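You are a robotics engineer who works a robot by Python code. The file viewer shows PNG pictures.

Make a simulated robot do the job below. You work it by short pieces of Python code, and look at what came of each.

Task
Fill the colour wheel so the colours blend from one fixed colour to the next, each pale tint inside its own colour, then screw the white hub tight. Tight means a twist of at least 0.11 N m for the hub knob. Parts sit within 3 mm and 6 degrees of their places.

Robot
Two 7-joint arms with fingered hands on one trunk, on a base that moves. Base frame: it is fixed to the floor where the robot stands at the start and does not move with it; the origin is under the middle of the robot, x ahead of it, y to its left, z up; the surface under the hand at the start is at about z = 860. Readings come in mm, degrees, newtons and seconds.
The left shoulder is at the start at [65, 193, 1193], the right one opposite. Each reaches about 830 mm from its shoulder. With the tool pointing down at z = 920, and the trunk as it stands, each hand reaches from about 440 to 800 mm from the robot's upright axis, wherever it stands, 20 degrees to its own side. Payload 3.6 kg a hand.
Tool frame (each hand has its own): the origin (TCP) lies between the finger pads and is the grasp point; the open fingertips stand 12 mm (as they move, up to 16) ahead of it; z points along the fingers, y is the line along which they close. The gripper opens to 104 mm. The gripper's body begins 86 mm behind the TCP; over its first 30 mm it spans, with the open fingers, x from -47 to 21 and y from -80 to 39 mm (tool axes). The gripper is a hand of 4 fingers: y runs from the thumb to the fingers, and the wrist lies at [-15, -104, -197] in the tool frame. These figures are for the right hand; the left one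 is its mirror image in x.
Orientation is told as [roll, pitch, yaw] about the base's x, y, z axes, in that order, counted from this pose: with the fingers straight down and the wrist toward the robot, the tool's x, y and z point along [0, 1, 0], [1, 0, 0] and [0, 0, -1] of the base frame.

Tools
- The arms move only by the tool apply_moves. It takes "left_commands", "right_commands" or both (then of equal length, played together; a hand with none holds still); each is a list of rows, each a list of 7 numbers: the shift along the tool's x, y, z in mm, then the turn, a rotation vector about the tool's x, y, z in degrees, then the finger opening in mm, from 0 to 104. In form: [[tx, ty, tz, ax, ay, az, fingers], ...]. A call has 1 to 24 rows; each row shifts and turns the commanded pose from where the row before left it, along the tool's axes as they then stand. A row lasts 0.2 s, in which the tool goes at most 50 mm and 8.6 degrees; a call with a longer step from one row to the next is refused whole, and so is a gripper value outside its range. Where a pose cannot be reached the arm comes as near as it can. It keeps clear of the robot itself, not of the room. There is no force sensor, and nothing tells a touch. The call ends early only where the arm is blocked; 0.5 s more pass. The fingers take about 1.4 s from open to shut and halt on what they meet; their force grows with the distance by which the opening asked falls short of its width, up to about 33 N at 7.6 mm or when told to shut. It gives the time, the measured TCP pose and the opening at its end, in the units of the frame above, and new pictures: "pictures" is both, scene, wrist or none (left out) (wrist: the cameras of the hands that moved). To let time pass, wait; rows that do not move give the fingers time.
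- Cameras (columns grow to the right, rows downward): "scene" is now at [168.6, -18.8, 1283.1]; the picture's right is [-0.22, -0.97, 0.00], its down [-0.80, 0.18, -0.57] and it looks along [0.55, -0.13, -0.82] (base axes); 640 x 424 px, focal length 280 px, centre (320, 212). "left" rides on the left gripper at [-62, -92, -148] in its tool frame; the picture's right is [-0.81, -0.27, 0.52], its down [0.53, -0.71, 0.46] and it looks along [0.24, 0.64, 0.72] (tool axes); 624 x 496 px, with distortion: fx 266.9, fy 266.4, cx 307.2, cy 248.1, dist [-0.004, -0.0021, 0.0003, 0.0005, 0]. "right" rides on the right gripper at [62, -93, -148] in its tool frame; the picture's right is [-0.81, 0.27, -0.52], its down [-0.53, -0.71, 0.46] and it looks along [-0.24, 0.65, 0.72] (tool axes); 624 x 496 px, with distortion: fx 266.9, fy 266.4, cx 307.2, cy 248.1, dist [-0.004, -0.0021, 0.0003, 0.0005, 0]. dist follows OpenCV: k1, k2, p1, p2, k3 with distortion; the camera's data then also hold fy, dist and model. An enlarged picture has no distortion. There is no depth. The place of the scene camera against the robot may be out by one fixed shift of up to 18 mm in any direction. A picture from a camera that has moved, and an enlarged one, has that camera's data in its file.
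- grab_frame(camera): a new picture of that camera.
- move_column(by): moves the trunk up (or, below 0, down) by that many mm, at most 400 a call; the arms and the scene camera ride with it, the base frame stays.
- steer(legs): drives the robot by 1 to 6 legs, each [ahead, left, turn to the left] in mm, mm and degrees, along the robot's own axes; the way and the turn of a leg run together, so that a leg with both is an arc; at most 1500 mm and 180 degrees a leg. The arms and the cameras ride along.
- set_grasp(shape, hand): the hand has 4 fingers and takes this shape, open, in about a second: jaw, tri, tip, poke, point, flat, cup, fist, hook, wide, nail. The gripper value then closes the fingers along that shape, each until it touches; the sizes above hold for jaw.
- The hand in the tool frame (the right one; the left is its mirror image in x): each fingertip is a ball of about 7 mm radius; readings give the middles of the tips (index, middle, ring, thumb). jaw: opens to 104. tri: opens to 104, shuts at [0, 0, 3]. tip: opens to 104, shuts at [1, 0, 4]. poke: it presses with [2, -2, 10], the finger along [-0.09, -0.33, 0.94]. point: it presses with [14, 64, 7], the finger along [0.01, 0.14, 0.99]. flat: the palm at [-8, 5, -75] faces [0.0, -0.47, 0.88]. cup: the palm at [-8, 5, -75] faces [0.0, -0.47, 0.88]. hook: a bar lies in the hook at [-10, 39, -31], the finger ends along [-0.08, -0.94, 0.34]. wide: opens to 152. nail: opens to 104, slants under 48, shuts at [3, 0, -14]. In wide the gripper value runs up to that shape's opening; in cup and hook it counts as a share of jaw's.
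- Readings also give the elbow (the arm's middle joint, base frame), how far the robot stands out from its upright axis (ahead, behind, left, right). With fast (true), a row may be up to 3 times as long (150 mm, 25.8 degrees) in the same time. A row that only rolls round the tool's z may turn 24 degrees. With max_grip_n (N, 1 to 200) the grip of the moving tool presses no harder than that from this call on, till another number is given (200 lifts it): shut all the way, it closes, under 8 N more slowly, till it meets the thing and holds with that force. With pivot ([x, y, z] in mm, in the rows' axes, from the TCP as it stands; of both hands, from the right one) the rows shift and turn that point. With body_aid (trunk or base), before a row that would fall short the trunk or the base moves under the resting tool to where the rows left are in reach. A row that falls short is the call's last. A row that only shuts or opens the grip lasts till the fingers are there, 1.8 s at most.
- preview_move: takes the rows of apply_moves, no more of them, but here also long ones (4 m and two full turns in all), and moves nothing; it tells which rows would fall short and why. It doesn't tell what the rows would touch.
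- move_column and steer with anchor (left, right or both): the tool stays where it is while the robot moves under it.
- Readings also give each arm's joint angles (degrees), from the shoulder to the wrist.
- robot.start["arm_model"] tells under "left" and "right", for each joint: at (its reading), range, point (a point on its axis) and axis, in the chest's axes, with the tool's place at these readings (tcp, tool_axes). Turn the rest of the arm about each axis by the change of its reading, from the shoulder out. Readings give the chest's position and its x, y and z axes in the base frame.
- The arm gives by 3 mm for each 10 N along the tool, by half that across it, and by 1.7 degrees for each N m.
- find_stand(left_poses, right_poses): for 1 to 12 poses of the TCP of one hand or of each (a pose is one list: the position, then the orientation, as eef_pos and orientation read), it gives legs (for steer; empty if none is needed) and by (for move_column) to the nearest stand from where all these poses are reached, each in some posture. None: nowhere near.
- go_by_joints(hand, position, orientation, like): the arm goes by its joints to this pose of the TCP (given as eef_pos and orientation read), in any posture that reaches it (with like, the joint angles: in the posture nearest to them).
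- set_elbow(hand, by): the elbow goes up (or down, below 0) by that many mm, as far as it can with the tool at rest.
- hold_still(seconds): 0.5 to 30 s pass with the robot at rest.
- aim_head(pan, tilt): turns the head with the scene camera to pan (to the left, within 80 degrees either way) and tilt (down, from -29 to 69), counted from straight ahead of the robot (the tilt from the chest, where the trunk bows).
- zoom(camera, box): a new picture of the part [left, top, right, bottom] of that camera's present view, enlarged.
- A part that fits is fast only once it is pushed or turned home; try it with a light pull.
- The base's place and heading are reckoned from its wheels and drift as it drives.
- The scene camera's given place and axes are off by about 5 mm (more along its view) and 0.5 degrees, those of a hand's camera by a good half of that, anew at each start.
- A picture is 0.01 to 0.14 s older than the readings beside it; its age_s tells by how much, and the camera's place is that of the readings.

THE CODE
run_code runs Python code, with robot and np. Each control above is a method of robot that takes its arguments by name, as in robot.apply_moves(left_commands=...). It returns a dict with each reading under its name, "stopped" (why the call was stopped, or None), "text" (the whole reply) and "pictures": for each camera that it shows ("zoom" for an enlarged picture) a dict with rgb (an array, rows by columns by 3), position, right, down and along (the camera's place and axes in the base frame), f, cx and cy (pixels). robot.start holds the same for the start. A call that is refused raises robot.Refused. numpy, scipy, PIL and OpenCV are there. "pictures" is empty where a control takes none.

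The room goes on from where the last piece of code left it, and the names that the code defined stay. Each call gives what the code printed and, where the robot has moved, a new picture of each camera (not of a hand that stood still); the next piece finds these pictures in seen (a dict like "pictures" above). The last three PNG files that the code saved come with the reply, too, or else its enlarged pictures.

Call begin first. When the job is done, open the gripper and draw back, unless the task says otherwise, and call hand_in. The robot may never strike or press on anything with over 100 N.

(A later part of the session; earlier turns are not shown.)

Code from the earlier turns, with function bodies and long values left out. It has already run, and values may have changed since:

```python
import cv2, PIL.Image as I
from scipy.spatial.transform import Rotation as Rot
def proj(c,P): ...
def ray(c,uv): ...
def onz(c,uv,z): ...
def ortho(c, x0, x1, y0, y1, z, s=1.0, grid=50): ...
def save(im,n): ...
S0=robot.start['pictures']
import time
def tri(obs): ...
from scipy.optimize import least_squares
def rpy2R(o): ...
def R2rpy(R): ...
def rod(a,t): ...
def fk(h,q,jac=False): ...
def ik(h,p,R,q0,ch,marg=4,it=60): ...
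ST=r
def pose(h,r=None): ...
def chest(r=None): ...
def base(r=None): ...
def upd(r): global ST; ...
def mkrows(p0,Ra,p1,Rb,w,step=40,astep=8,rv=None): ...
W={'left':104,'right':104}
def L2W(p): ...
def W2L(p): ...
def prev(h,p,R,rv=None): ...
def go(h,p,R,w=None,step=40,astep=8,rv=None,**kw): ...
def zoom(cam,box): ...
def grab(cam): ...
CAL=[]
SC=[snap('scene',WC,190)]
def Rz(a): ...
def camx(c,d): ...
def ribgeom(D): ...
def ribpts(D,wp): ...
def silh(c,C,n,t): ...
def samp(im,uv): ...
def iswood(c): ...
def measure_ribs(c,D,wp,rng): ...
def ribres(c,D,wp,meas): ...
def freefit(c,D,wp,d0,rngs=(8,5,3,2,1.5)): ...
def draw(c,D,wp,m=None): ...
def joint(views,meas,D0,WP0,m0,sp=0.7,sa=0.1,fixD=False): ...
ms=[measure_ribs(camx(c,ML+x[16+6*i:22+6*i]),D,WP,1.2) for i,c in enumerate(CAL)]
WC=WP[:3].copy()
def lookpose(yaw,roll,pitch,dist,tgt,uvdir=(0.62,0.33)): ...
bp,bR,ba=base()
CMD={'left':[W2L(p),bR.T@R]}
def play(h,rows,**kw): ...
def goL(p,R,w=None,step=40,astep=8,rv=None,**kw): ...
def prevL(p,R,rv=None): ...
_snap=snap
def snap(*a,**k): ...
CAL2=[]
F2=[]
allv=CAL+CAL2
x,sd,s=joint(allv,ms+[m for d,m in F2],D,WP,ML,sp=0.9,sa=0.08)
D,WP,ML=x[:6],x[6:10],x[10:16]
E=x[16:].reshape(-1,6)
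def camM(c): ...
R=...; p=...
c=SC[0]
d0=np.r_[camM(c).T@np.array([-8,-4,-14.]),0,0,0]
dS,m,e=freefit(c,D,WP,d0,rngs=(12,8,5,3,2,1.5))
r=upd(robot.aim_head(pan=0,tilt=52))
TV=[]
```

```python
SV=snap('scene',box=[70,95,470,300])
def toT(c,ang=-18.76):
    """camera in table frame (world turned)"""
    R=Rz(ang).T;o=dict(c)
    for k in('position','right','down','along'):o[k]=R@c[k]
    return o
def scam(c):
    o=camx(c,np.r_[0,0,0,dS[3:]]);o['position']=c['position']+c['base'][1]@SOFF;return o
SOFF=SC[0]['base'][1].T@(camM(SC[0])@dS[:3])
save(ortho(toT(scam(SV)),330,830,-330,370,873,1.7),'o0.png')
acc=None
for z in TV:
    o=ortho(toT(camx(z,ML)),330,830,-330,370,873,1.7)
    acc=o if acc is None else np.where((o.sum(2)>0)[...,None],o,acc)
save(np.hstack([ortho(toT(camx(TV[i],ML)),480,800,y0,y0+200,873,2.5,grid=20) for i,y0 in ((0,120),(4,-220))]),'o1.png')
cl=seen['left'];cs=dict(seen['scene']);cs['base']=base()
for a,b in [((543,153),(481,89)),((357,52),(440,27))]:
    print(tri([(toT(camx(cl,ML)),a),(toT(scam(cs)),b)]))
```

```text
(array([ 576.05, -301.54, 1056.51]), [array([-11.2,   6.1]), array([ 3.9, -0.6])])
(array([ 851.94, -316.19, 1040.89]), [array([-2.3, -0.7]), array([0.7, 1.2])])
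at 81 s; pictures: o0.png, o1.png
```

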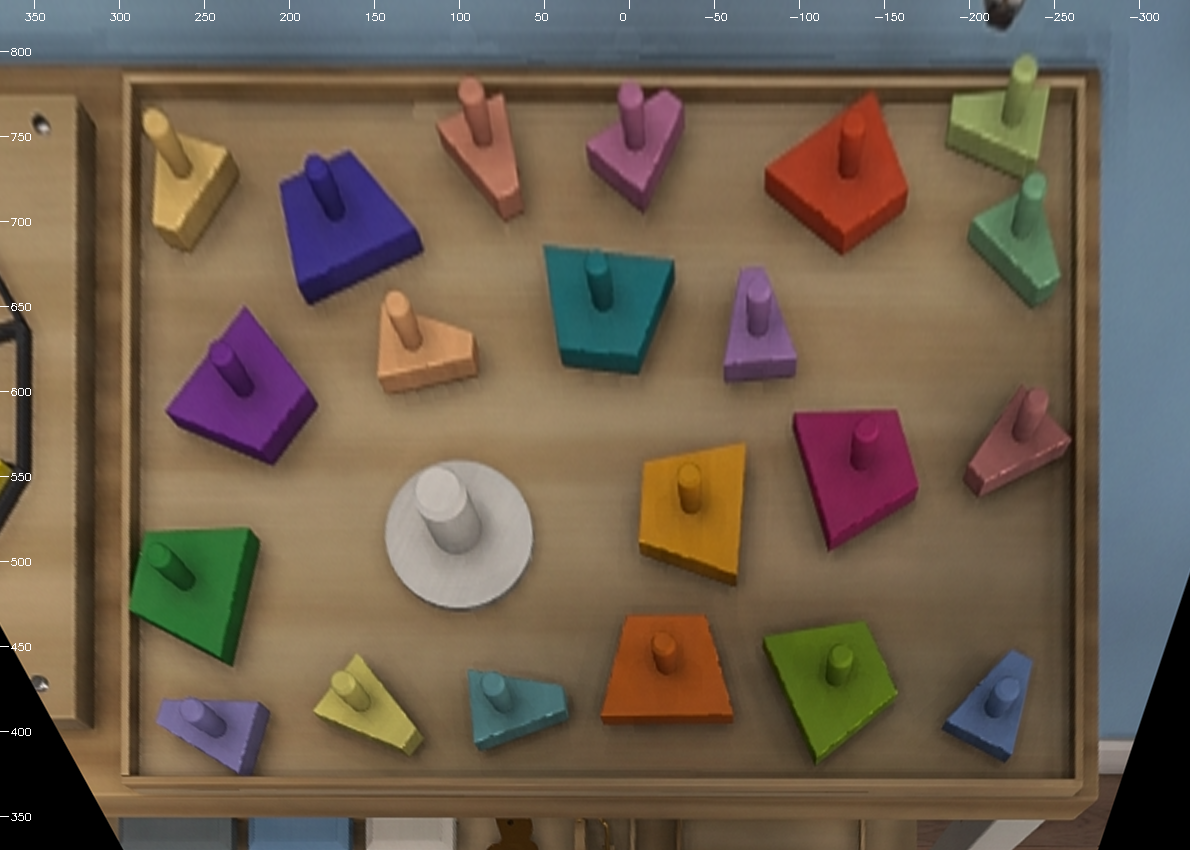

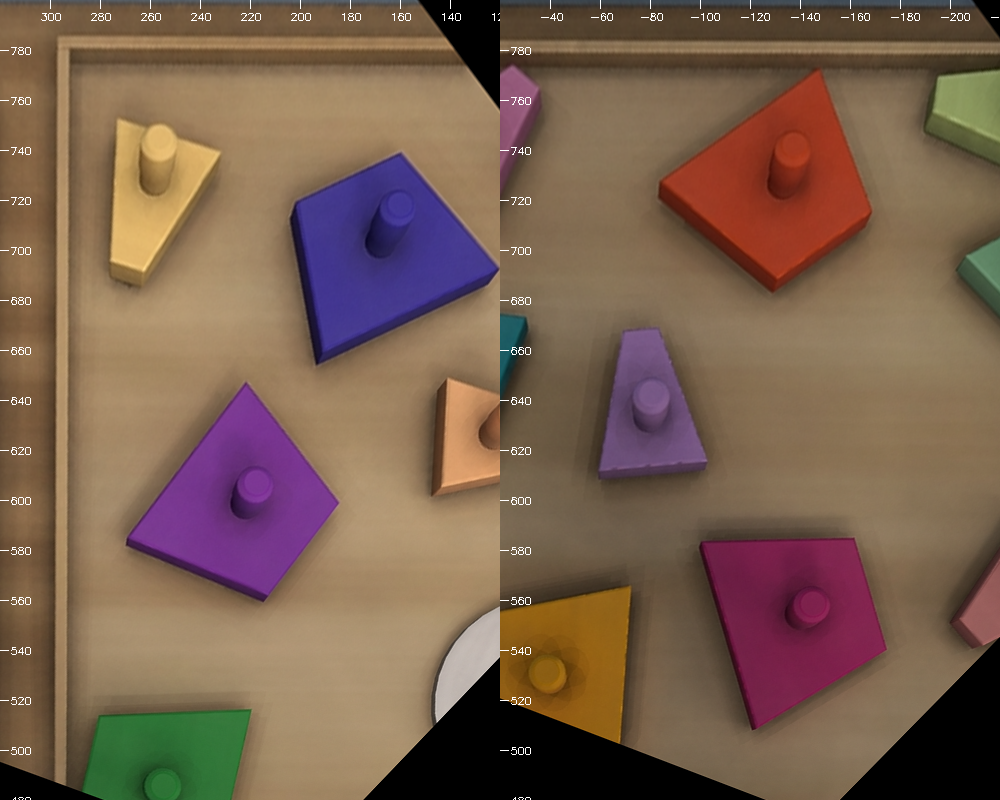

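```python
def chroma(c): return c/(c.sum(-1,keepdims=True)+1e-6)
# piece geometry: xa, xb, half width at x=0, thickness, knob radius, knob height, bottom inset
G={'o':np.array([-30.,27,31.5,10,7,20,0]),'i':np.array([-32.,23,15.5,10,7,20,0])}
T15=np.tan(np.pi/12)
def quad(g,ins=0):
    xa,xb,h=g[0]+ins,g[1]-ins,g[2]-ins/np.cos(np.pi/12)
    return np.array([[xa,-(h+xa*T15)],[xb,-(h+xb*T15)],[xb,h+xb*T15],[xa,h+xa*T15]])
def piecepts(g,knob=False):
    q=quad(g);C=[];n=[];t=[]
    for i in range(4):
        a,b=q[i],q[(i+1)%4];L=np.linalg.norm(b-a);e=(b-a)/L;nn=np.array([e[1],-e[0]])
        m=12
        for s in np.linspace(2.5,L-2.5,m):
            p=a+e*s;C.append([[*(p-nn*g[6]),0],[*p,g[3]-0.3]]);n.append([*nn,0]);t.append([*e,0])
    return np.array(C),np.array(n),np.array(t)
def xf(P,pts):
    p,R=P;C,n,t=pts;return C@R.T+p,n@R.T,t@R.T
def measure_piece(c,g,P,col,rng,mask=None):
    C,n,t=xf(P,piecepts(g));u,N,sc,j=silh(c,C,n,t)
    H,Wd=c['rgb'].shape[:2];im=c['rgb'].astype(np.float32)
    s=np.linspace(-1,1,81);L=np.clip(rng*sc,2,70)+4
    pr=samp(im,u[:,None]+N[:,None]*(s[None]*L[:,None])[...,None])
    ok=(u[:,0]>8)&(u[:,0]<Wd-8)&(u[:,1]>8)&(u[:,1]<H-8)
    if mask is not None: ok&=~mask(c,u)
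    dc=np.linalg.norm(chroma(pr)-chroma(np.array(col,float)),axis=2)
    idx=[];M=[]
    for i in np.where(ok)[0]:
        d=max(1,int(round(2.5/(L[i]/40))))
        a,b=pr[i,:-2*d],pr[i,2*d:];da,db=dc[i,:-2*d],dc[i,2*d:]
        gate=(da<0.55*db)&(db>0.035)&(a.sum(1)>30)&(b.sum(1)>10)
        sc_=(np.linalg.norm(a-b,axis=1)+400*(db-da))*gate
        k=sc_.argmax()
        if sc_[k]<25:continue
        seg=pr[i,k:k+2*d+1]@(b[k]-a[k]);mid=(seg[0]+seg[-1])/2;m=max(1,np.argmax(seg>=mid))
        x=k+m-1+(mid-seg[m-1])/(seg[m]-seg[m-1]+1e-9)
        idx.append(i);M.append(u[i]+N[i]*(x/40-1)*L[i])
    return np.array(idx,int),np.array(M).reshape(-1,2)
def pieceres(c,g,P,meas,pts=None):
    idx,M=meas
    if len(idx)==0:return np.zeros(0)
    C,n,t=xf(P,pts or piecepts(g));u,N,sc,j=silh(c,C[idx],n[idx],t[idx])
    return ((u-M)*N).sum(1)/np.maximum(sc,0.5)
def drawpiece(im,c,g,P,m=None,col=(0,255,0)):
    p,R=P;q=quad(g)
    for z,qq in ((g[3],q),(0,quad(g,g[6]))):
        uv=proj(c,np.c_[qq,np.full(4,z)]@R.T+p)-.5
        if abs(uv).max()<5000: cv2.polylines(im,[np.int32(uv*16)],True,col,1,cv2.LINE_AA,4)
    a=np.linspace(0,2*np.pi,24)
    for z in (g[3],g[3]+g[5]):
        uv=proj(c,np.c_[g[4]*np.cos(a),g[4]*np.sin(a),0*a+z]@R.T+p)-.5
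        if abs(uv).max()<5000: cv2.polylines(im,[np.int32(uv*16)],True,col,1,cv2.LINE_AA,4)
    if m is not None:
        for v in m[1]:cv2.circle(im,tuple(int(a) for a in v),1,(255,255,255),-1)
    return im
# name: (knob px in o0, rough wide-end direction, sector index ccw from red)
raw={'t_yo':((180,168),-17,-3),'indigo':((332,208),-155,3),'t_ro':((478,135),22,-1),'t_mag':((634,140),140,1),'redor':((850,168),38,-1),'t_lime':((1015,115),-98,-5),
't_green':((1023,228),35,6),'purple':((242,386),52,2),'t_or':((410,340),88,-2),'teal':((602,300),-6,5),'t_purple':((758,325),182,2),'t_red':((1026,430),-45,0),
'magenta':((864,460),105,1),'amber':((690,503),-93,-3),'green':((183,578),-100,6),'t_indigo':((215,727),-105,3),'t_yellow':((357,700),55,-4),'t_teal':((502,703),97,5),'orange':((665,665),180,-2),'lime':((838,675),112,-5),'t_blue':((1000,707),152,4)}
PC={}
o0=np.array(I.open('o0.png'))
for n,((a,b),ang,k) in raw.items():
    kind='i' if n.startswith('t_') else 'o'
    u,v=830-b/1.7,370-a/1.7
    e=np.array([np.cos(np.radians(ang)),np.sin(np.radians(ang))]);nn=np.array([-e[1],e[0]])
    ss=[np.array([u,v])+14*e+s*10*nn for s in (-1,1)]+[np.array([u,v])-17*e]
    col=np.median([o0[int((830-s[0])*1.7),int((370-s[1])*1.7)] for s in ss],0)
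    PC[n]=dict(kind=kind,x=np.array([u,v,863.,ang]),col=col,k=k)
def P4(x): return (np.array(x[:3]),Rz(x[3]))
cams=[toT(camx(z,ML)) for z in TV]+[toT(scam(SV))]
for n,pc in PC.items():
    g=G[pc['kind']];x=pc['x'].copy();c=cams[-1]
    for rg in (7,5,3,2):
        m=measure_piece(c,g,P4(x),pc['col'],rg)
        s=least_squares(lambda y:pieceres(c,g,P4([y[0],y[1],x[2],y[2]]),m),x[[0,1,3]],loss='soft_l1',f_scale=.5);x[[0,1,3]]=s.x
    pc['x']=x
    hsv=cv2.cvtColor(np.float32([[pc['col']/255]]),cv2.COLOR_RGB2HSV)[0,0]
    print(n,x,len(m[0]),np.std(s.fun).round(2),pc['col'],hsv, 'turn',((30*pc['k']-x[3]+180)%360-180).round())
im=cv2.resize(SV['rgb'],None,fx=2,fy=2,interpolation=cv2.INTER_CUBIC);c=dict(cams[-1]);c['f']*=2;c['cx']*=2;c['cy']*=2
for n,pc in PC.items():drawpiece(im,c,G[pc['kind']],P4(pc['x']))
save(im,'m.png')
```

```text
t_yo [725.6  263.27 863.   -16.78] 48 1.98 [187. 151.  87.] [38.4   0.53  0.73] turn -73.0
indigo [ 703.72  171.81  863.   -154.8 ] 48 1.41 [ 54.  46. 115.] [246.96   0.6    0.45] turn -115.0
t_ro [757.57  87.54 863.    26.15] 44 2.45 [162. 107.  85.] [17.14  0.48  0.64] turn -56.0
t_mag [756.97  -3.   863.   141.12] 48 4.3 [148.  88. 117.] [331.     0.41   0.58] turn -111.0
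redor [ 729.89 -128.25  863.     35.2 ] 48 1.54 [150.  51.  30.] [10.5   0.8   0.59] turn -65.0
t_lime [ 762.54 -220.74  863.    -94.23] 48 3.18 [131. 141.  85.] [70.71  0.4   0.55] turn -56.0
t_green [ 693.27 -231.39  863.     33.09] 48 4.18 [ 89. 125.  92.] [125.     0.29   0.49] turn 147.0
purple [602.56 227.22 863.    52.63] 48 0.83 [ 95.  43. 111.] [285.88   0.61   0.44] turn 7.0
t_or [627.51 123.35 863.    87.41] 47 2.72 [194. 139.  92.] [27.65  0.53  0.76] turn -147.0
teal [653.75  15.15 863.    -6.42] 48 0.73 [31. 93. 97.] [183.64   0.68   0.38] turn 156.0
t_purple [641.04 -75.52 863.   185.38] 48 3.39 [127.  93. 135.] [288.57   0.31   0.53] turn -125.0
t_red [ 578.96 -233.01  863.    -49.54] 48 3.43 [123.  77.  73.] [4.8  0.41 0.48] turn 50.0
magenta [ 558.3  -135.01  863.    106.61] 48 0.6 [120.  34.  71.] [334.19   0.72   0.47] turn -77.0
amber [532.76 -37.82 863.   -93.79] 48 1.09 [161. 106.  22.] [36.26  0.86  0.63] turn 4.0
green [ 488.01  259.47  863.   -102.49] 48 1.83 [ 44. 104.  49.] [125.     0.58   0.41] turn -78.0
t_indigo [ 403.19  245.6   863.   -106.49] 48 0.39 [112. 103. 144.] [253.17   0.28   0.56] turn -164.0
t_yellow [416.05 154.34 863.    52.8 ] 48 1.56 [156. 143.  75.] [50.37  0.52  0.61] turn -173.0
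t_teal [417.08  70.63 863.    94.48] 48 1.48 [ 70. 105. 106.] [181.67   0.34   0.42] turn 56.0
orange [437.72 -22.08 863.   180.56] 48 0.84 [138.  66.  23.] [22.43  0.83  0.54] turn 119.0
lime [ 432.53 -121.04  863.    114.04] 48 0.61 [77. 99. 23.] [77.37  0.77  0.39] turn 96.0
t_blue [ 416.69 -216.92  863.    152.6 ] 48 1.65 [ 71.  88. 117.] [217.83   0.39   0.46] turn -33.0
at 81 s; pictures: m.png
```

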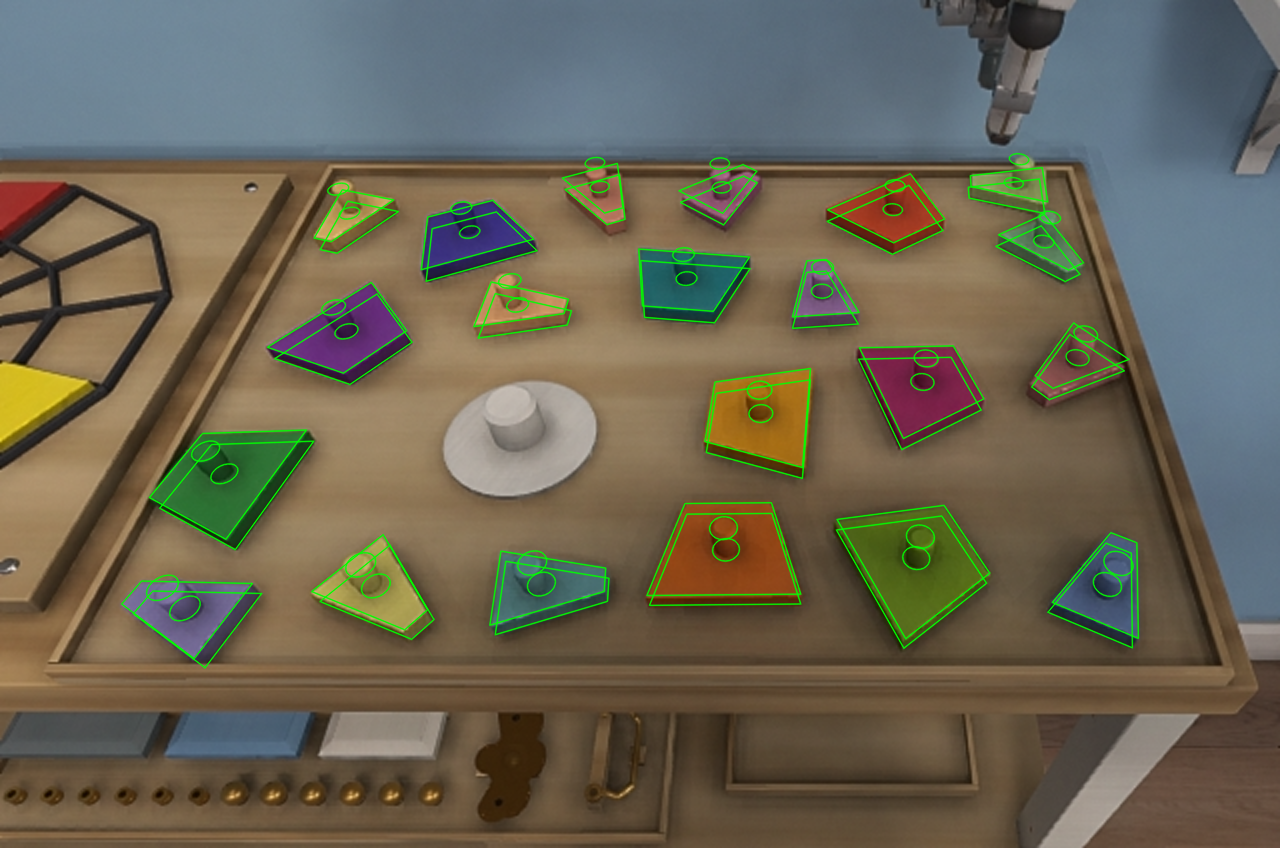

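```python
TA=-18.76
def T2W(p): return Rz(TA)@np.array(p,float)
bp,bR,ba=base()
def Tpos(n): return T2W(PC[n]['x'][:3])
print(W2L(Tpos('teal')),W2L(Tpos('t_or')),W2L(Tpos('t_purple')))
GV=[]
for (x_,y_,z_,yaw) in [(560,150,1000,0),(520,180,960,0),(600,230,960,20),(560,150,980,60),(500,200,1000,30)]:
    t=prevL([x_,y_,z_],rpy2R([0,0,yaw]))
    if not t.startswith('every'): print(t[:200]);continue
    goL([x_,y_,z_],rpy2R([0,0,yaw]));upd(robot.hold_still(seconds=0.5))
    GV.append({n:snap('left',Tpos(n)+[0,0,12],55) for n in ('teal','t_or')})
save(np.vstack([np.hstack([cv2.resize(g[n]['rgb'],(416,330)) for g in GV[:4]]) for n in ('teal','t_or')]),'m.png')
save(np.hstack([GV[1][n]['rgb'][:496] for n in ('teal','t_or')]),'m1.png')
```

```text
[650.9   71.37 863.  ] [623.27 179.22 863.  ] [639.37 -19.46 863.  ]
at 90 s; pictures: scene, left, m.png, m1.png
```

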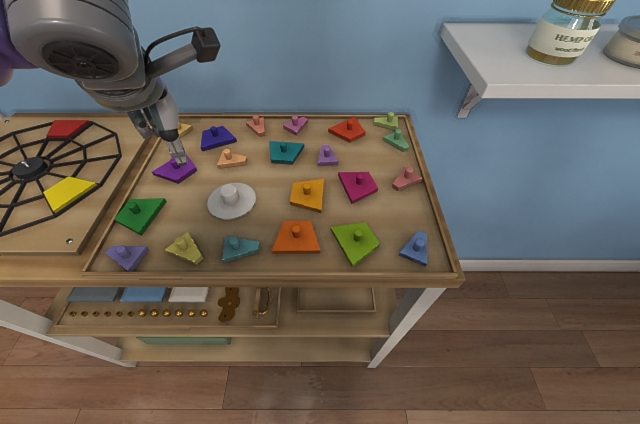

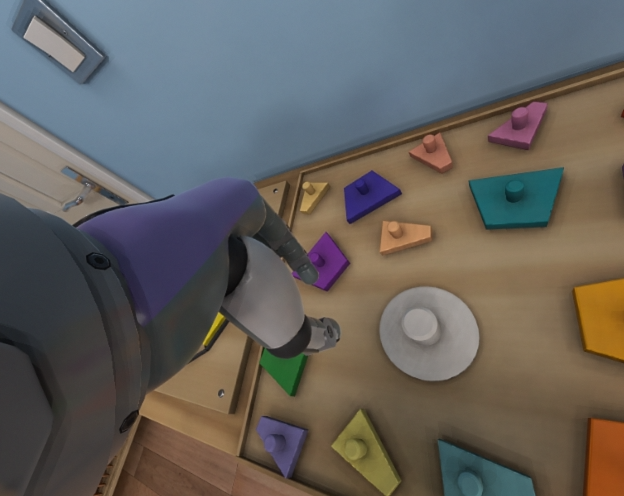

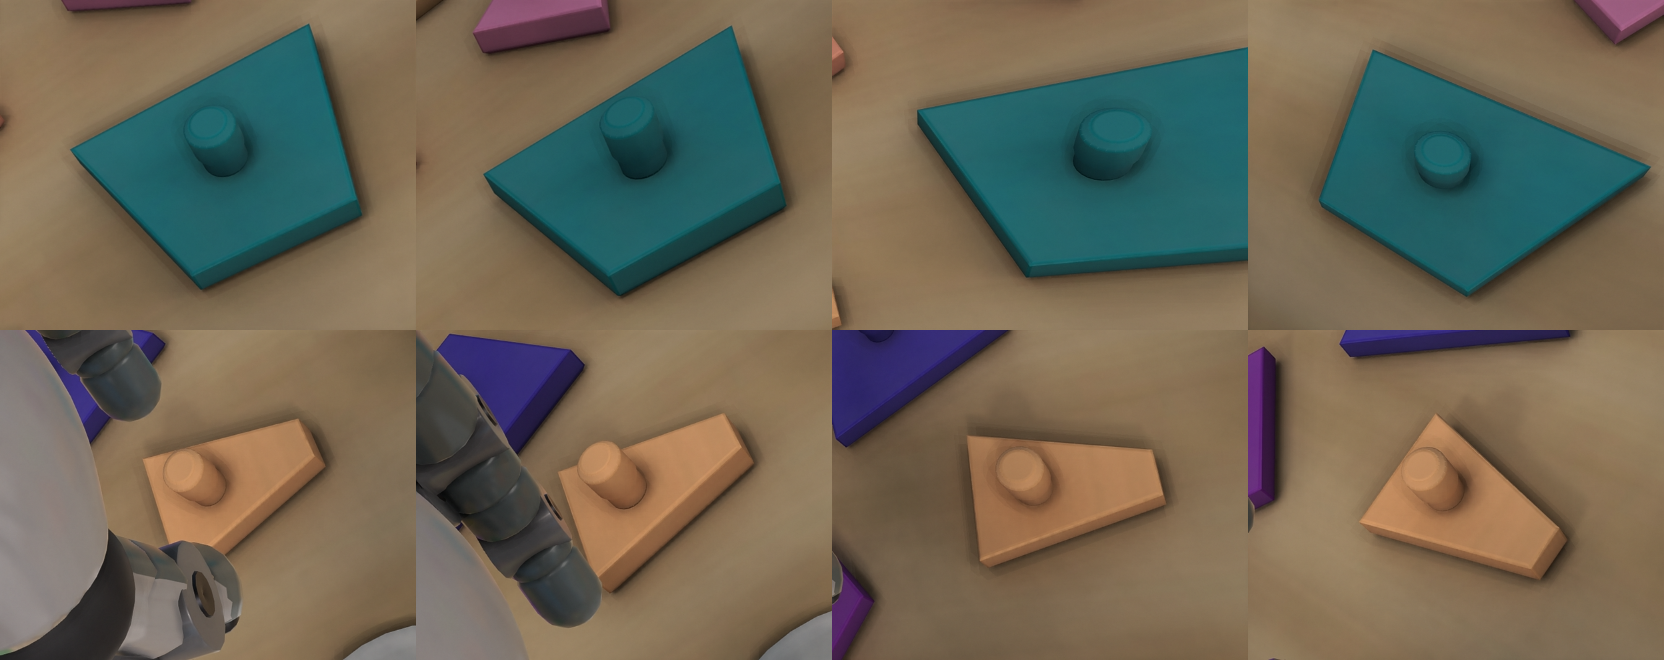

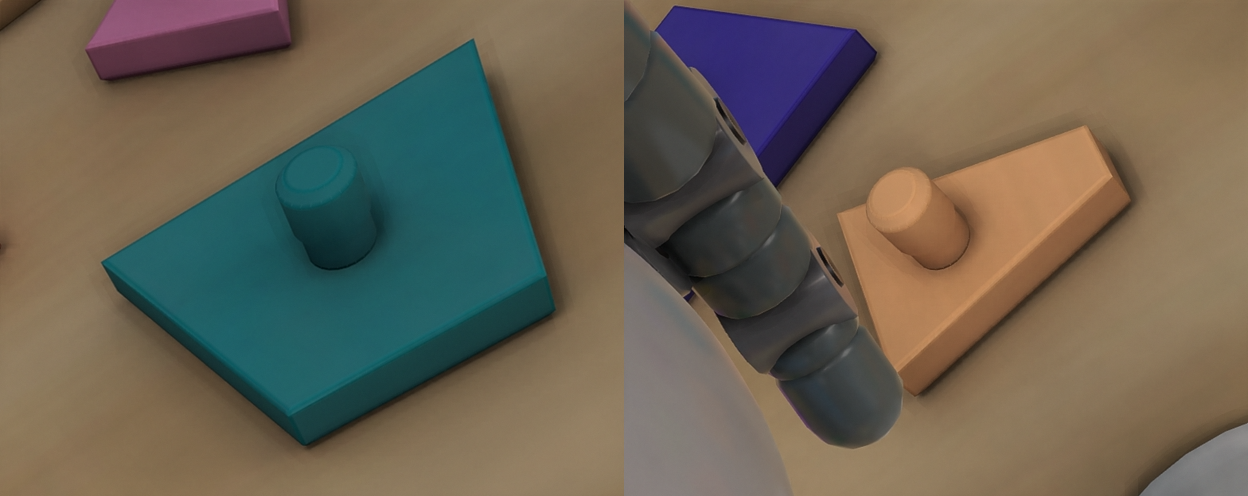

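```python
views=[(z,i//2) for i,z in enumerate(TV)]+[(g[n],4+i) for i,g in enumerate(GV) for n in g]
NG=4+len(GV)
def handmask(c,u):
    # rough mask of the left hand, in the full picture's coordinates
    if c.get('cam')!='left':return np.zeros(len(u),bool)
    x=(u[:,0]-c['cx'])/c['f']*266.9+307.2;y=(u[:,1]-c['cy'])/c.get('fy',c['f'])*266.9+248.1
    return np.array([cv2.pointPolygonTest(HM,(float(a),float(b)),False)>=0 for a,b in zip(x,y)])
HM=np.array([[0,170],[252,172],[300,235],[322,275],[320,292],[304,290],[308,310],[336,312],[345,335],[335,352],[298,360],[280,362],[215,325],[150,395],[110,496],[0,496]],np.float32)
names=list(PC)
X=np.array([PC[n]['x'][[0,1,3]] for n in names]);ZT=863.;EV=np.zeros((NG,6))
def pack(): return np.r_[G['o'][[0,2,3,6]],G['i'][[0,2,3,6]],ZT,X.ravel(),EV.ravel()]
def unpack(x):
    go_,gi=G['o'].copy(),G['i'].copy();go_[[0,2,3,6]]=x[:4];gi[[0,2,3,6]]=x[4:8]
    return {'o':go_,'i':gi},x[8],x[9:9+63].reshape(-1,3),x[72:].reshape(-1,6)
from scipy.sparse import lil_matrix
t0=time.time()
for rg in (4,2,1):
    obs=[]
    for z,gi in views:
        c=toT(camx(z,ML+EV[gi]))
        for j,n in enumerate(names):
            P=P4([X[j,0],X[j,1],ZT,X[j,2]]);uv=proj(c,P[0])
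            if not(0<uv[0]<624 and 0<uv[1]<496):continue
            m=measure_piece(c,G[PC[n]['kind']],P,PC[n]['col'],rg,handmask)
            if len(m[0])>15:obs.append((z,gi,j,m))
    X0=X.copy()
    def f(x):
        g,zt,Xx,E=unpack(x);pts={k:piecepts(g[k]) for k in g};out=[];cc={}
        for z,gi,j,m in obs:
            if id(z) not in cc:cc[id(z)]=toT(camx(z,ML+E[gi]))
            k=PC[names[j]]['kind']
            out.append(pieceres(cc[id(z)],g[k],P4([Xx[j,0],Xx[j,1],zt,Xx[j,2]]),m,pts[k])/.3)
        out.append((E/np.array([.8]*3+[.07]*3)).ravel());out.append((Xx-X0).ravel()/10)
        return np.concatenate(out)
    x0=pack();s=least_squares(f,x0,loss='cauchy',f_scale=1.5,max_nfev=10)
    G,ZT,X,EV=unpack(s.x);print(rg,len(obs),G,ZT,np.median(abs(s.fun))*.3,time.time()-t0)
print(EV)
for j,n in enumerate(names):PC[n]['x']=np.array([X[j,0],X[j,1],ZT,X[j,2]])
ims=[]
for i in range(4):
  for n in ('teal','t_or'):
    z=GV[i][n];c=toT(camx(z,ML+EV[4+i]));ims.append(drawpiece(z['rgb'].copy(),c,G[PC[n]['kind']],P4(PC[n]['x']))[:496])
save(np.vstack([np.hstack(ims[2:4]),np.hstack(ims[6:8])]),'m.png')
```

```text
4 48 {'o': array([-30.05,  27.  ,  31.38,  10.06,   7.  ,  20.  ,  -0.47]), 'i': array([-32.01,  23.  ,  15.62,  10.11,   7.  ,  20.  ,  -0.3 ])} 863.0404094082048 0.835960629069706 7.536532163619995
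2 48 {'o': array([-30.59,  27.  ,  31.12,  10.59,   7.  ,  20.  ,  -0.86]), 'i': array([-31.82,  23.  ,  15.65,  10.15,   7.  ,  20.  ,  -0.19])} 863.6002083773329 0.38926518357642553 12.773979902267456
1 50 {'o': array([-30.69,  27.  ,  31.03,  11.46,   7.  ,  20.  ,  -0.7 ]), 'i': array([-31.74,  23.  ,  15.51,   9.92,   7.  ,  20.  ,  -0.39])} 864.1248941092505 0.1721589820560928 19.39011287689209
[[-0.36  0.21  0.02  0.16 -0.72  0.18]
 [-0.21  0.02  0.92  0.26 -0.62 -0.03]
 [-0.13 -0.06  0.55  0.18 -0.72  0.12]
 [-0.11 -0.19  0.57  0.37 -0.64 -0.24]
 [-0.11 -0.02  0.21  0.05 -0.66 -0.  ]
 [-0.18 -0.05  0.06  0.11 -0.84 -0.23]
 [-0.19 -0.21  0.18  0.55 -1.08 -0.16]
 [ 0.06 -0.25  0.32  0.86 -0.11 -0.57]
 [-0.13 -0.16  0.12  0.51 -0.76 -0.32]]
at 90 s; pictures: m.png
```

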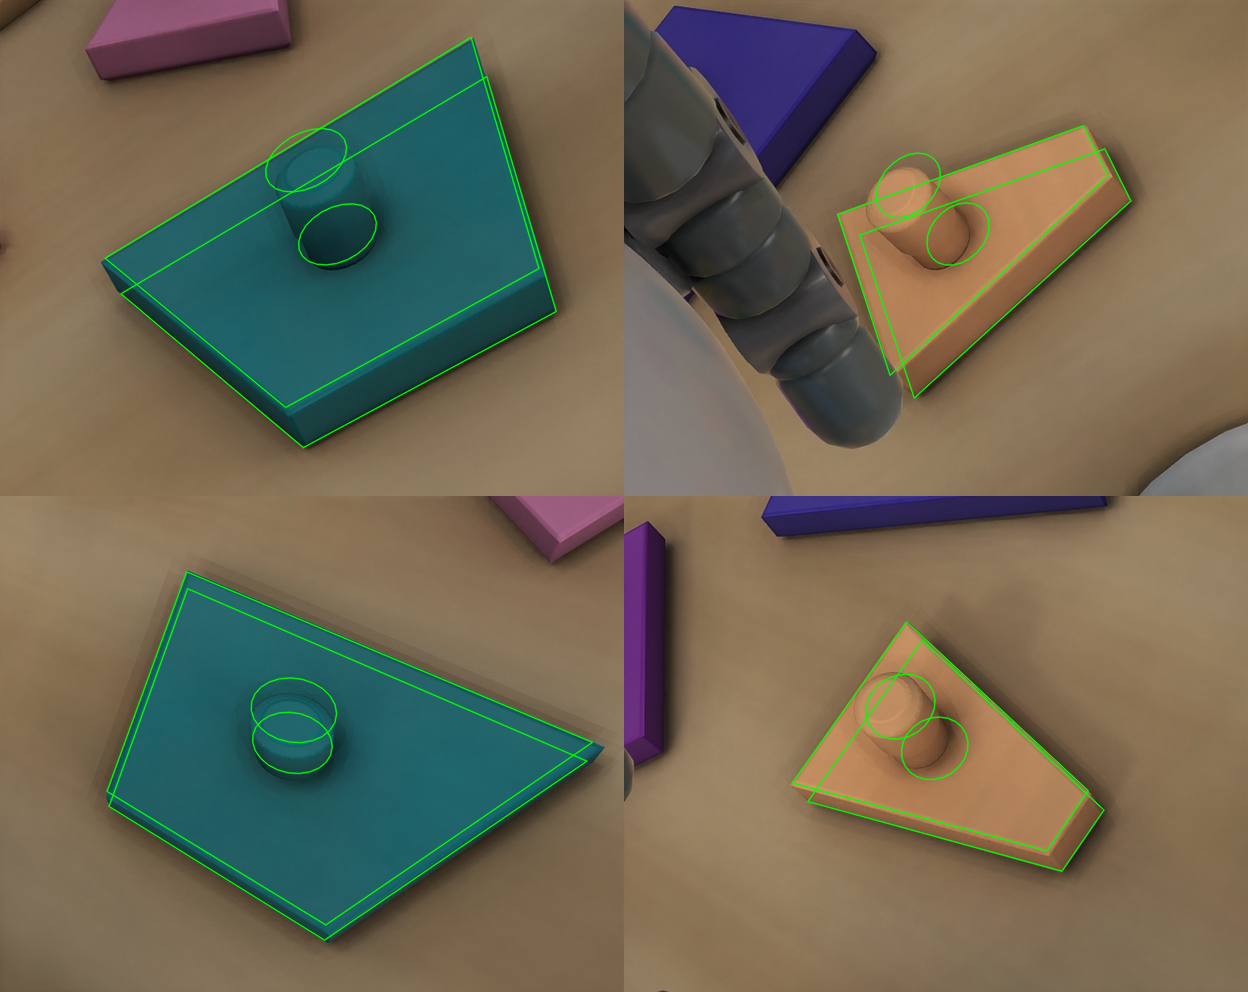

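```python
def gn(f,x0,mu,sig,s=0.2,it=8,cs=None,h=1e-3):
    """f: residuals in mm; gaussian prior mu,sig; cauchy weights"""
    x=np.array(x0,float);mu=np.array(mu,float);sig=np.array(sig,float)*np.ones(len(x))
    for k in range(it):
        r=f(x);J=np.stack([(f(x+h*np.eye(len(x))[i])-r)/h for i in range(len(x))],1)
        c=cs or max(0.15,2.5*1.48*np.median(abs(r))) if len(r) else 1
        w=1/(1+(r/c)**2)/s**2
        A=J.T@(J*w[:,None])+np.diag(1/sig**2);b=J.T@(w*r)+(x-mu)/sig**2
        dx=-np.linalg.solve(A,b);x+=dx
        if abs(dx).max()<0.003:break
    return x,np.sqrt(np.diag(np.linalg.inv(A))),f(x)
G['o'][[0,2,3,6]]=[-30,31.3,10,0];G['i'][[0,2,3,6]]=[-32,15.6,10,0];EV=np.zeros((NG,6));ZT=864.
t0=time.time()
for rg in (6,4,2,1):
    obs=[]
    for z,gi in views:
        c=toT(camx(z,ML+EV[gi]))
        for j,n in enumerate(names):
            P=P4([X[j,0],X[j,1],ZT,X[j,2]]);uv=proj(c,P[0])
            if not(0<uv[0]<624 and 0<uv[1]<496):continue
            m=measure_piece(c,G[PC[n]['kind']],P,PC[n]['col'],rg,handmask)
            if len(m[0])>15:obs.append((z,gi,j,m))
    def f(x):
        g,zt,Xx,E=unpack(x);pts={k:piecepts(g[k]) for k in g};out=[];cc={}
        for z,gi,j,m in obs:
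            if id(z) not in cc:cc[id(z)]=toT(camx(z,ML+E[gi]))
            k=PC[names[j]]['kind']
            out.append(pieceres(cc[id(z)],g[k],P4([Xx[j,0],Xx[j,1],zt,Xx[j,2]]),m,pts[k]))
        return np.concatenate(out)
    x0=pack();mu=x0.copy();mu[72:]=0
    x,sd,r=gn(f,x0,mu,np.r_[3,3,3,.01,3,3,3,.01,5,[10]*63,([.8]*3+[.07]*3)*NG],s=.3,it=5)
    G,ZT,X,EV=unpack(x);print(rg,len(obs),G,ZT,sd[:9],np.median(abs(r)),time.time()-t0)
print(EV)
for j,n in enumerate(names):PC[n]['x']=np.array([X[j,0],X[j,1],ZT,X[j,2]])
def showg():
  ims=[]
  for i in range(4):
    for n in ('teal','t_or'):
      z=GV[i][n];c=toT(camx(z,ML+EV[4+i]));ims.append(drawpiece(z['rgb'].copy(),c,G[PC[n]['kind']],P4(PC[n]['x']))[:496])
  save(np.vstack([np.hstack(ims[2:4]),np.hstack(ims[6:8])]),'m.png')
showg()
```

```text
6 47 {'o': array([-31.31,  27.  ,  31.43,  10.3 ,   7.  ,  20.  ,   0.01]), 'i': array([-31.28,  23.  ,  15.39,   9.77,   7.  ,  20.  ,   0.  ])} 866.0402238589388 [0.13 0.08 0.11 0.01 0.13 0.06 0.13 0.01 0.67] 0.0847624067574474 8.015823602676392
4 53 {'o': array([-31.28,  27.  ,  31.4 ,  10.22,   7.  ,  20.  ,   0.01]), 'i': array([-31.18,  23.  ,  15.36,   9.74,   7.  ,  20.  ,   0.  ])} 866.5515364594044 [0.13 0.08 0.1  0.01 0.13 0.06 0.12 0.01 0.66] 0.08769853812968323 17.95940113067627
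2 53 {'o': array([-31.28,  27.  ,  31.4 ,  10.23,   7.  ,  20.  ,   0.01]), 'i': array([-31.21,  23.  ,  15.37,   9.72,   7.  ,  20.  ,   0.01])} 866.5596058016997 [0.13 0.08 0.1  0.01 0.12 0.06 0.12 0.01 0.66] 0.08698696798297723 26.4459388256073
1 53 {'o': array([-31.28,  27.  ,  31.41,  10.29,   7.  ,  20.  ,   0.02]), 'i': array([-31.24,  23.  ,  15.38,   9.74,   7.  ,  20.  ,   0.01])} 866.4284198625807 [0.13 0.08 0.1  0.01 0.13 0.06 0.12 0.01 0.66] 0.08396877478846773 33.63971829414368
[[ 1.84  0.05 -0.28  0.04  0.03  0.02]
 [ 0.64 -0.47  0.05  0.    0.08 -0.06]
 [-0.4   1.09 -0.64  0.06 -0.03 -0.04]
 [-0.55 -1.31 -0.79 -0.08  0.02  0.05]
 [ 0.44  0.79  0.26 -0.    0.02 -0.01]
 [-0.52 -0.49 -0.74  0.01 -0.02 -0.08]
 [ 0.05  0.02  0.8   0.01 -0.01  0.02]
 [ 0.16 -0.28  1.1   0.01  0.01  0.01]
 [-0.8  -0.7   0.43  0.06 -0.02 -0.  ]]
at 90 s; pictures: m.png
```

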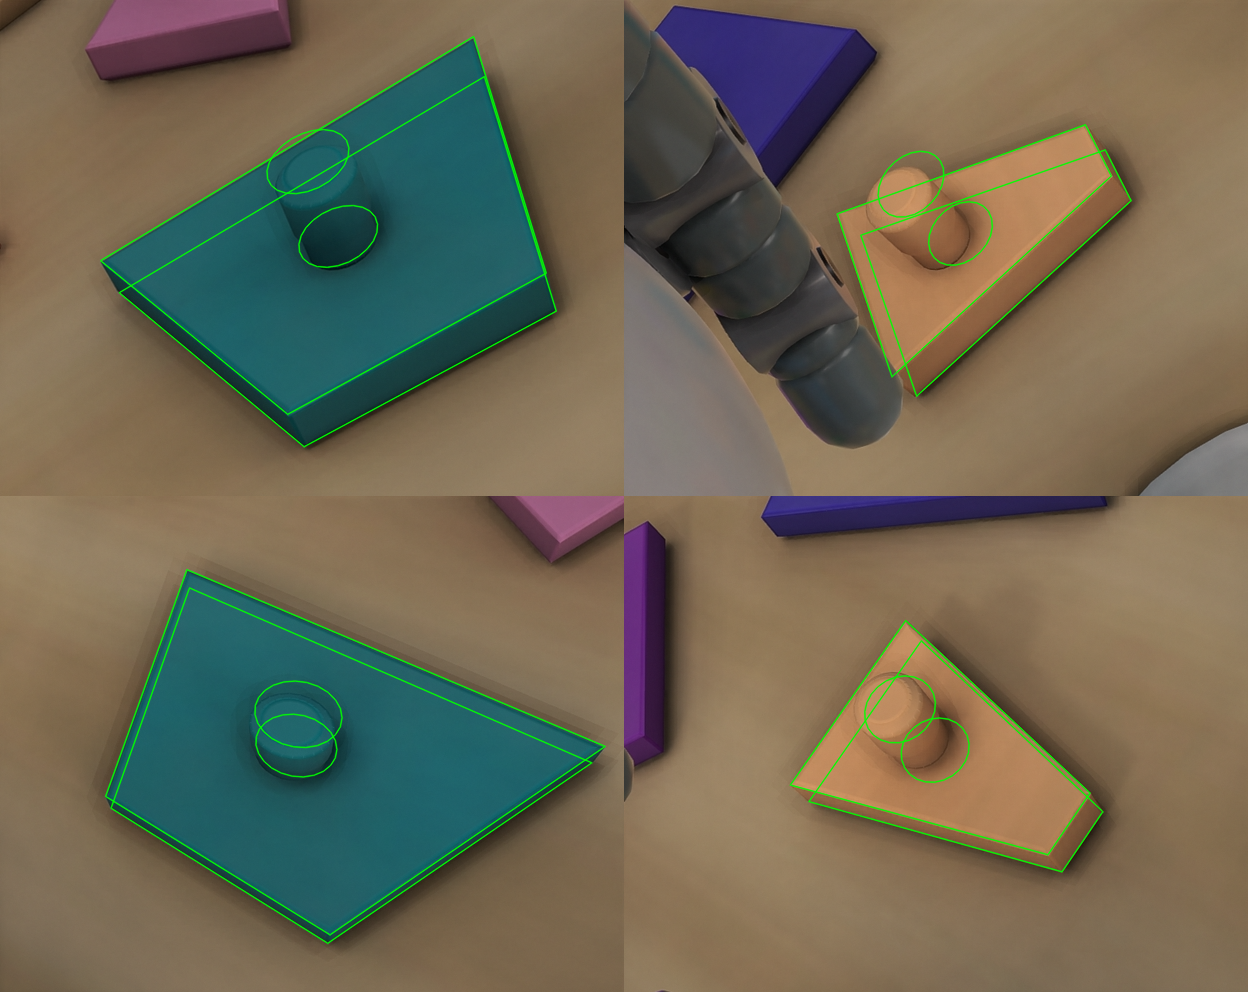

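```python
for n,pts in (('teal',{1:(314,171),3:(291,220),0:(210*1.5,123*1.5),2:((1118-832)*1.5,126*1.5)}),('t_or',{1:(270,192),3:(260,206),0:(183*1.5,(468-330)*1.5),2:((1020-832)*1.5,(465-330)*1.5)})):
    P,e=tri([(toT(camx(GV[i][n],ML+EV[4+i])),p) for i,p in pts.items()])
    p,R=P4(PC[n]['x']);print(n,(P-p)@R,e)
for k in G:
    q=quad(G[k]);a,b=q[3,1],q[2,1];L=G[k][1]-G[k][0]
    print(k,'centroid',G[k][0]+L*(a+2*b)/(3*(a+b)))
```

```text
teal [-1.41 -0.2  29.32] [array([-0.7, -1.7]), array([3.4, 5.5]), array([-3.9, -0.1]), array([-3.3, -0.2])]
t_or [ 3.05  0.29 30.51] [array([ 1.5, -0.5]), array([0.9, 0. ]), array([-2.4, -1.4]), array([-0.1,  2.2])]
o centroid 0.3192496606461823
i centroid 0.4819587019690097
at 90 s; pictures: none, as the robot has not moved
```

```python
for k,dx in (('o',-1.5),('i',3.0)):
    G[k][0]-=dx;G[k][1]-=dx;G[k][2]+=dx*T15;G[k][6]=0
    for n,pc in PC.items():
        if pc['kind']==k: pc['x'][:3]+=Rz(pc['x'][3])@[dx,0,0]
c15=np.cos(np.pi/12)
RT={'o':(D[1]+D[2])/2*c15-(G['o'][0]+G['o'][1])/2,'i':(D[0]+D[1])/2*c15-(G['i'][0]+G['i'][1])/2}
print(G,RT)
# camera in the tool frame
P=[];A=[]
for z,e in zip(allv,E):
    c=camx(z,ML+e);p,R=z['hand'];P.append((c['position']-p)@R);A.append(R.T@camM(c))
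CTp=np.mean(P,0);CTR=Rot.from_matrix(A).mean().as_matrix();print(CTp,CTR)
cl=seen['left']
print('switch',tri([(toT(camx(cl,ML)),(54,42)),(toT(camx(S0['left'],ML)),(92,117))]))
import re
def firstshort(t):
    if t.startswith('every'):return None
    return int(re.search(r'row (\d+)',t).group(1))
def yawrange(x_,y_,z_=900,c=40):
    out=[]
    for s in (-1,1):
        p0,Ra=CMD['left'];rows=mkrows(p0,Ra,np.array([x_,y_,z_],float),rpy2R([0,0,c]),30,step=150,astep=30);n0=len(rows)
        rows+=[[0,0,0,0,0,-s*10,30]]*(24-n0)
        t=robot.preview_move(left_commands=rows)['text'];k=firstshort(t)
        out.append(None if (k is not None and k<=n0) else c+s*10*((k or 25)-1-n0))
    return out
t0=time.time()
for x_ in (400,460,520,580,640):
    print(x_,[(y_,yawrange(x_,y_)) for y_ in (0,100,200,300)],round(time.time()-t0))
```

```text
{'o': array([-29.78,  28.5 ,  31.01,  10.29,   7.  ,  20.  ,   0.  ]), 'i': array([-34.24,  20.  ,  16.19,   9.74,   7.  ,  20.  ,   0.  ])} {'o': np.float64(125.45558486168295), 'i': np.float64(70.50359204897102)}
[ -59.48  -92.45 -148.46] [[-0.81  0.53  0.25]
 [-0.27 -0.71  0.65]
 [ 0.52  0.46  0.72]]
switch (array([ 809.68,  497.53, 1193.33]), [array([0.1, 0.9]), array([-0. , -0.8])])
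400 [(0, [-80, 260]), (100, [-70, 260]), (200, [-50, 270]), (300, [-30, 260])] 3
460 [(0, [-70, 260]), (100, [-60, 270]), (200, [-40, 270]), (300, [-30, 270])] 7
520 [(0, [-60, 150]), (100, [-50, 270]), (200, [-40, 270]), (300, [-30, 270])] 11
580 [(0, [-50, 100]), (100, [-40, 120]), (200, [-30, 140]), (300, [-20, 140])] 17
640 [(0, [-40, 70]), (100, [-30, 90]), (200, [-30, 100]), (300, [-10, 110])] 23
at 90 s; pictures: scene
```

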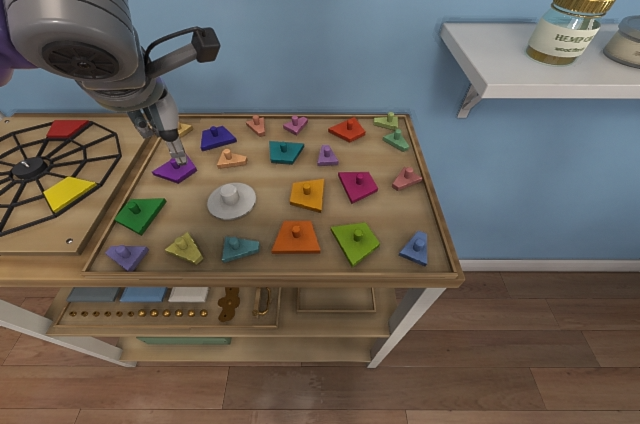

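```python
def wrap(a): return (a+180)%360-180
def yawof(R): return np.degrees(np.arctan2(R[1,0],R[0,0]))
def handyaw(R=None):
    R=CMD['left'][1] if R is None else R
    return np.degrees(np.arctan2(R[1,1],R[0,1]))
# table frame -> odometry frame
OFF=[np.zeros(3),TA]
WT=Rz(TA).T@WP[:3]
def T2L(p): return W2L(Rz(OFF[1])@np.array(p,float)+OFF[0])
def L2T(p): return (L2W(p)-OFF[0])@Rz(OFF[1])
def head(): return base()[2]-OFF[1]     # robot heading in the table frame
def anchor(pT,pL,aT=None,aL=None):
    if aT is not None: OFF[1]=wrap(aL+base()[2]-aT)
    d=L2W(pL)-Rz(OFF[1])@np.array(pT,float);d[2]=0;OFF[0]=d
def stand(u,v,h=0,tol=12):
    assert u<=125
    for _ in range(2):
        t=T2L([u,v,0]);dh=wrap(h-head())
        if np.hypot(t[0],t[1])<tol and abs(dh)<2:break
        legs=[]
        if abs(dh)>2:
            if abs(h)<abs(head()): legs=[[0,0,dh],[*(t@Rz(dh))[:2],0]]
            else: legs=[[t[0],t[1],0],[0,0,dh]]
        else: legs=[[t[0],t[1],0]]
        legs=[[float(a) for a in l] for l in legs if np.abs(l).max()>1]
        r=upd(robot.steer(legs=legs))
        if r.get('stopped'):raise RuntimeError('steer stopped')
        tol=30
    return L2T([0,0,0])[:2].round(),round(head(),1)
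def lcam(z):
    p,R=z['cmd'];o=dict(z);o['position']=p+R@CTp;o['right'],o['down'],o['along']=(R@CTR).T;return o
def snapL(P,rad):
    """left-camera enlargement round the point P (robot frame)"""
    p,R=CMD['left'];c=dict(position=p+R@CTp,f=266.9,fy=266.4,cx=307.2,cy=248.1);c['right'],c['down'],c['along']=(R@CTR).T
    a=np.linspace(0,2*np.pi,24);uv=proj(c,np.array(P)+rad*np.stack([np.cos(a),np.sin(a),0*a],-1))
    S=np.array([624,496.]);lo=np.clip(uv.min(0),0,S);hi=np.clip(uv.max(0),0,S)
    s=min(1,max(*((hi-lo)/S),1/6.));hs=S*s/2;m=np.clip((lo+hi)/2,hs,S-hs)
    return lcam(snap('left',box=[*(m-hs),*(m+hs)]))
def dP(P,x): return (P[0]+x[:3],Rot.from_rotvec(np.radians(x[3:6])).as_matrix()@P[1])
def fitpiece(cs,n,P0,sig,rngs=(10,6,3,1.5),x0=None):
    pc=PC[n];g=G[pc['kind']];pts=piecepts(g);x=np.zeros(6) if x0 is None else x0
    for rg in rngs:
        ms_=[measure_piece(c,g,dP(P0,x),pc['col'],rg,handmask) for c in cs]
        if sum(len(m[0]) for m in ms_)<6: return P0,dict(n=0,e=9,sd=np.ones(6)*9,m=ms_,x=x)
        x,sd,r=gn(lambda y:np.concatenate([pieceres(c,g,dP(P0,y),m,pts) for c,m in zip(cs,ms_)]),x,np.zeros(6),sig,s=0.3)
    return dP(P0,x),dict(n=int((abs(r)<0.4).sum()),e=round(float(np.median(abs(r))),2),sd=sd,m=ms_,x=x)
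def pieceL(n):
    x=PC[n]['x'];return (T2L(x[:3]),Rz(x[3]-head()))
GO=np.array([0.,-0.5,3.5])   # pinch point in the tool frame
GH=21.0                       # pinch height above the piece's underside
def tcp_for(P,R,up=0): return P[0]+[0,0,GH+up]-R@GO
def turnto(p,yaw,**kw):
    """straight move with a yaw change that does not wrap"""
    y0=handyaw();y0=y0+360 if y0<-100 else y0
    Rb=rpy2R([0,0,yaw]);Ra=CMD['left'][1]
    if abs(yaw-y0)>150:
        goL((np.array(p)+CMD['left'][0])/2,rpy2R([0,0,(yaw+y0)/2]),**kw)
    return goL(p,Rb,**kw)
def still(s=0.5): return upd(robot.hold_still(seconds=s))
def lookpiece(n,P,sig=(10,10,1.2,.3,.3,8),rngs=(10,6,3,1.5)):
    c=snapL(P[0]+[0,0,10],60);P1,q=fitpiece([c],n,P,sig,rngs)
    print('  look',n,'d',q['x'],'n',q['n'],'e',q['e'])
    return P1,q,drawpiece(c['rgb'].copy(),c,G[PC[n]['kind']],P1,q['m'][0])[:496]
turnto([540,220,1000],20,w=32)
print(stand(60,60),ST['stands out'],ST['clock'])
n='purple';P=pieceL(n);R=rpy2R([0,0,30])
turnto(tcp_for(P,R,55),30);still()
P,q,im1=lookpiece(n,P)
goL(tcp_for(P,R,24),R);still()
P,q,im2=lookpiece(n,P,rngs=(4,2,1))
save(np.hstack([im1,im2]),'m.png');print(ST['left_fingertips'],ST['left_eef_pos'],CMD['left'][0])
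```

```text
(array([57., 58.]), -0.9) [593.0, 260.0, 499.0, 574.0] 92.4
  look purple d [-3.03 -3.31  2.23 -0.03 -0.1  -0.27] n 37 e 0.07
  look purple d [ 0.2  -0.89 -0.05 -0.06 -0.    0.02] n 31 e 0.05
[[-0.1, 23.1, 3.7], [8.8, -4.4, -47.0], [24.5, -6.8, -54.2], [0.6, -24.6, 2.9]] [636.0, 17.1, 914.4] [533.6  168.7  917.16]
at 95 s; pictures: scene, right, left, m.png
```

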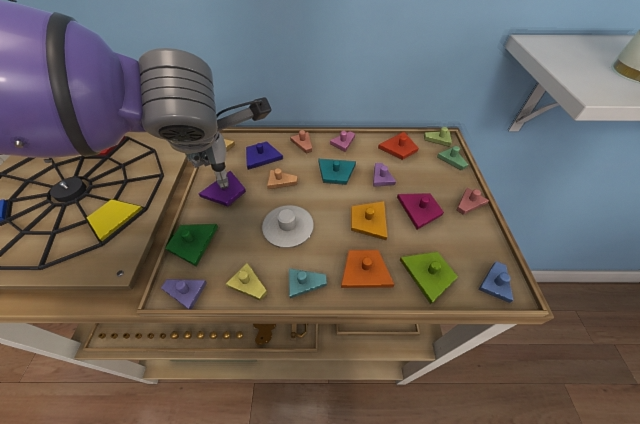

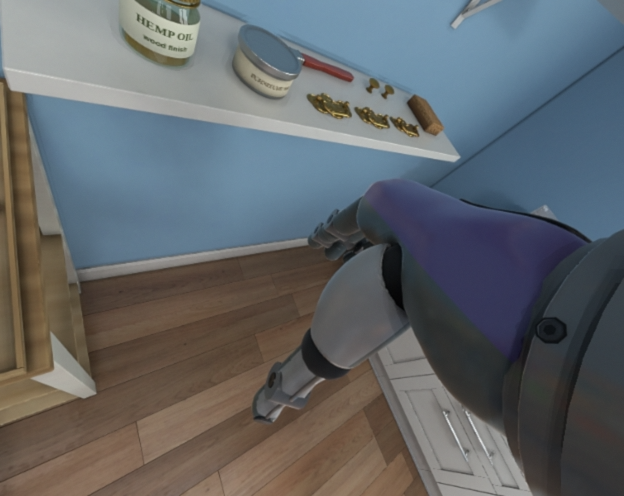

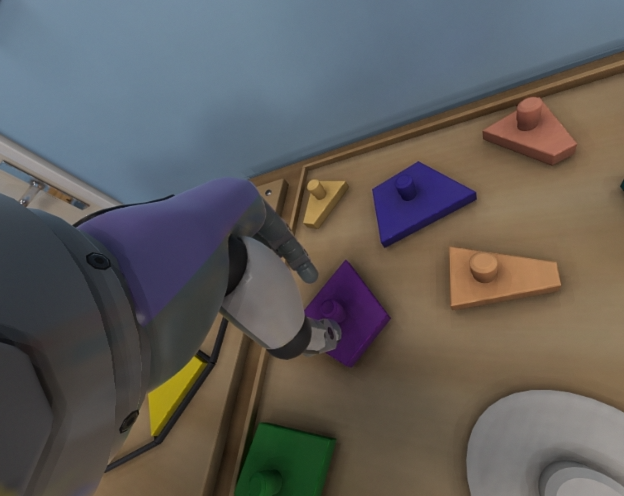

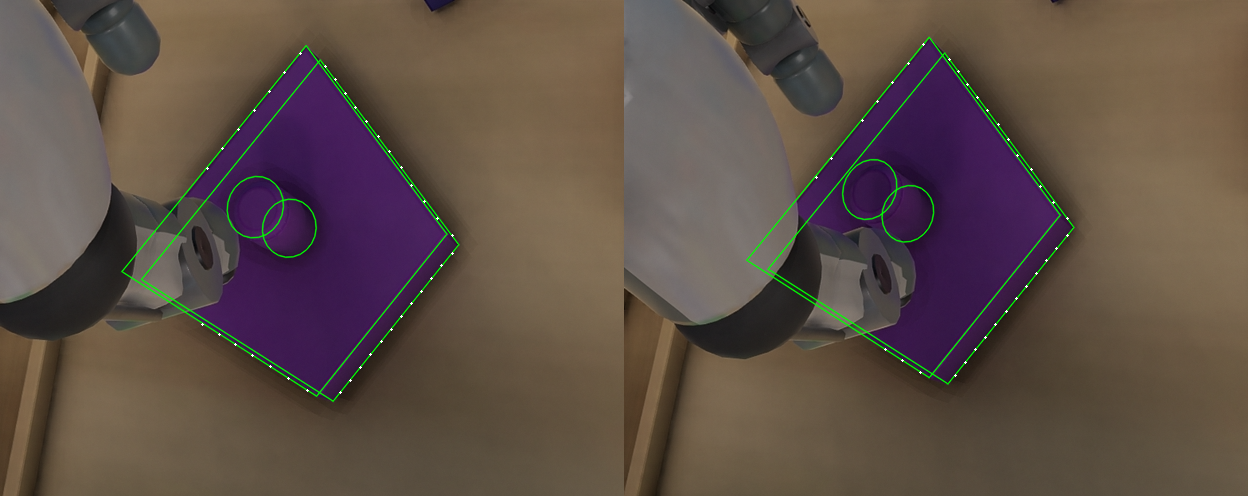

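```python
goL(tcp_for(P,R,0),R,step=12);still()
P,q,im1=lookpiece(n,P,rngs=(3,1.5))
def grip(w,f=None):
    W['left']=w
    kw={} if f is None else dict(max_grip_n=f)
    return play('left',[[0,0,0,0,0,0,w]],**kw)
def intool(P):
    p,R=CMD['left'];return (R.T@(P[0]-p),R.T@P[1])
def fromtool(H):
    p,R=CMD['left'];return (p+R@H[0],R@H[1])
H0=intool(P)
r=grip(0,10);print(r['left_width'],r['left_fingertips'],r['clock'])
P1,q,im2=lookpiece(n,P,sig=(3,3,1.5,2,2,6),rngs=(4,2,1))
goL(CMD['left'][0]+[0,0,45],R,step=12);still()
print(ST['left_width'],ST['left_fingertips'])
P2,q,im3=lookpiece(n,fromtool(H0),sig=(3,3,2,3,3,6),rngs=(5,3,1.5));print(q['sd'])
H=intool(P2);print(H0[0],H[0])
zs=snap('scene',L2W(P2[0]),70)
save(np.vstack([np.hstack([im1,im2]),np.hstack([im3,cv2.resize(zs['rgb'],(624,496))])]),'m.png')
```

```text
look purple d [-0.27  0.87 -0.84 -0.04  0.09  0.05] n 29 e 0.04
7.9 [[-0.5, 8.5, 4.0], [9.0, -3.0, -51.4], [25.1, -7.1, -59.8], [1.2, -13.1, 2.7]] 98.0
  look purple d [-1.95 -0.57  0.49 -0.47  0.07 -3.53] n 29 e 0.02
7.8 [[-0.5, 8.5, 4.0], [8.6, -3.3, -58.5], [25.2, -4.8, -65.6], [0.8, -13.9, 3.4]]
  look purple d [-1.86 -0.47  0.26 -0.58  0.35 -3.25] n 29 e 0.01
[0.29 0.35 0.8  0.9  0.76 0.31]
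[ 0.89 -0.3  25.34] [ 1.42 -2.14 25.09]
at 100 s; pictures: scene, left, m.png
```

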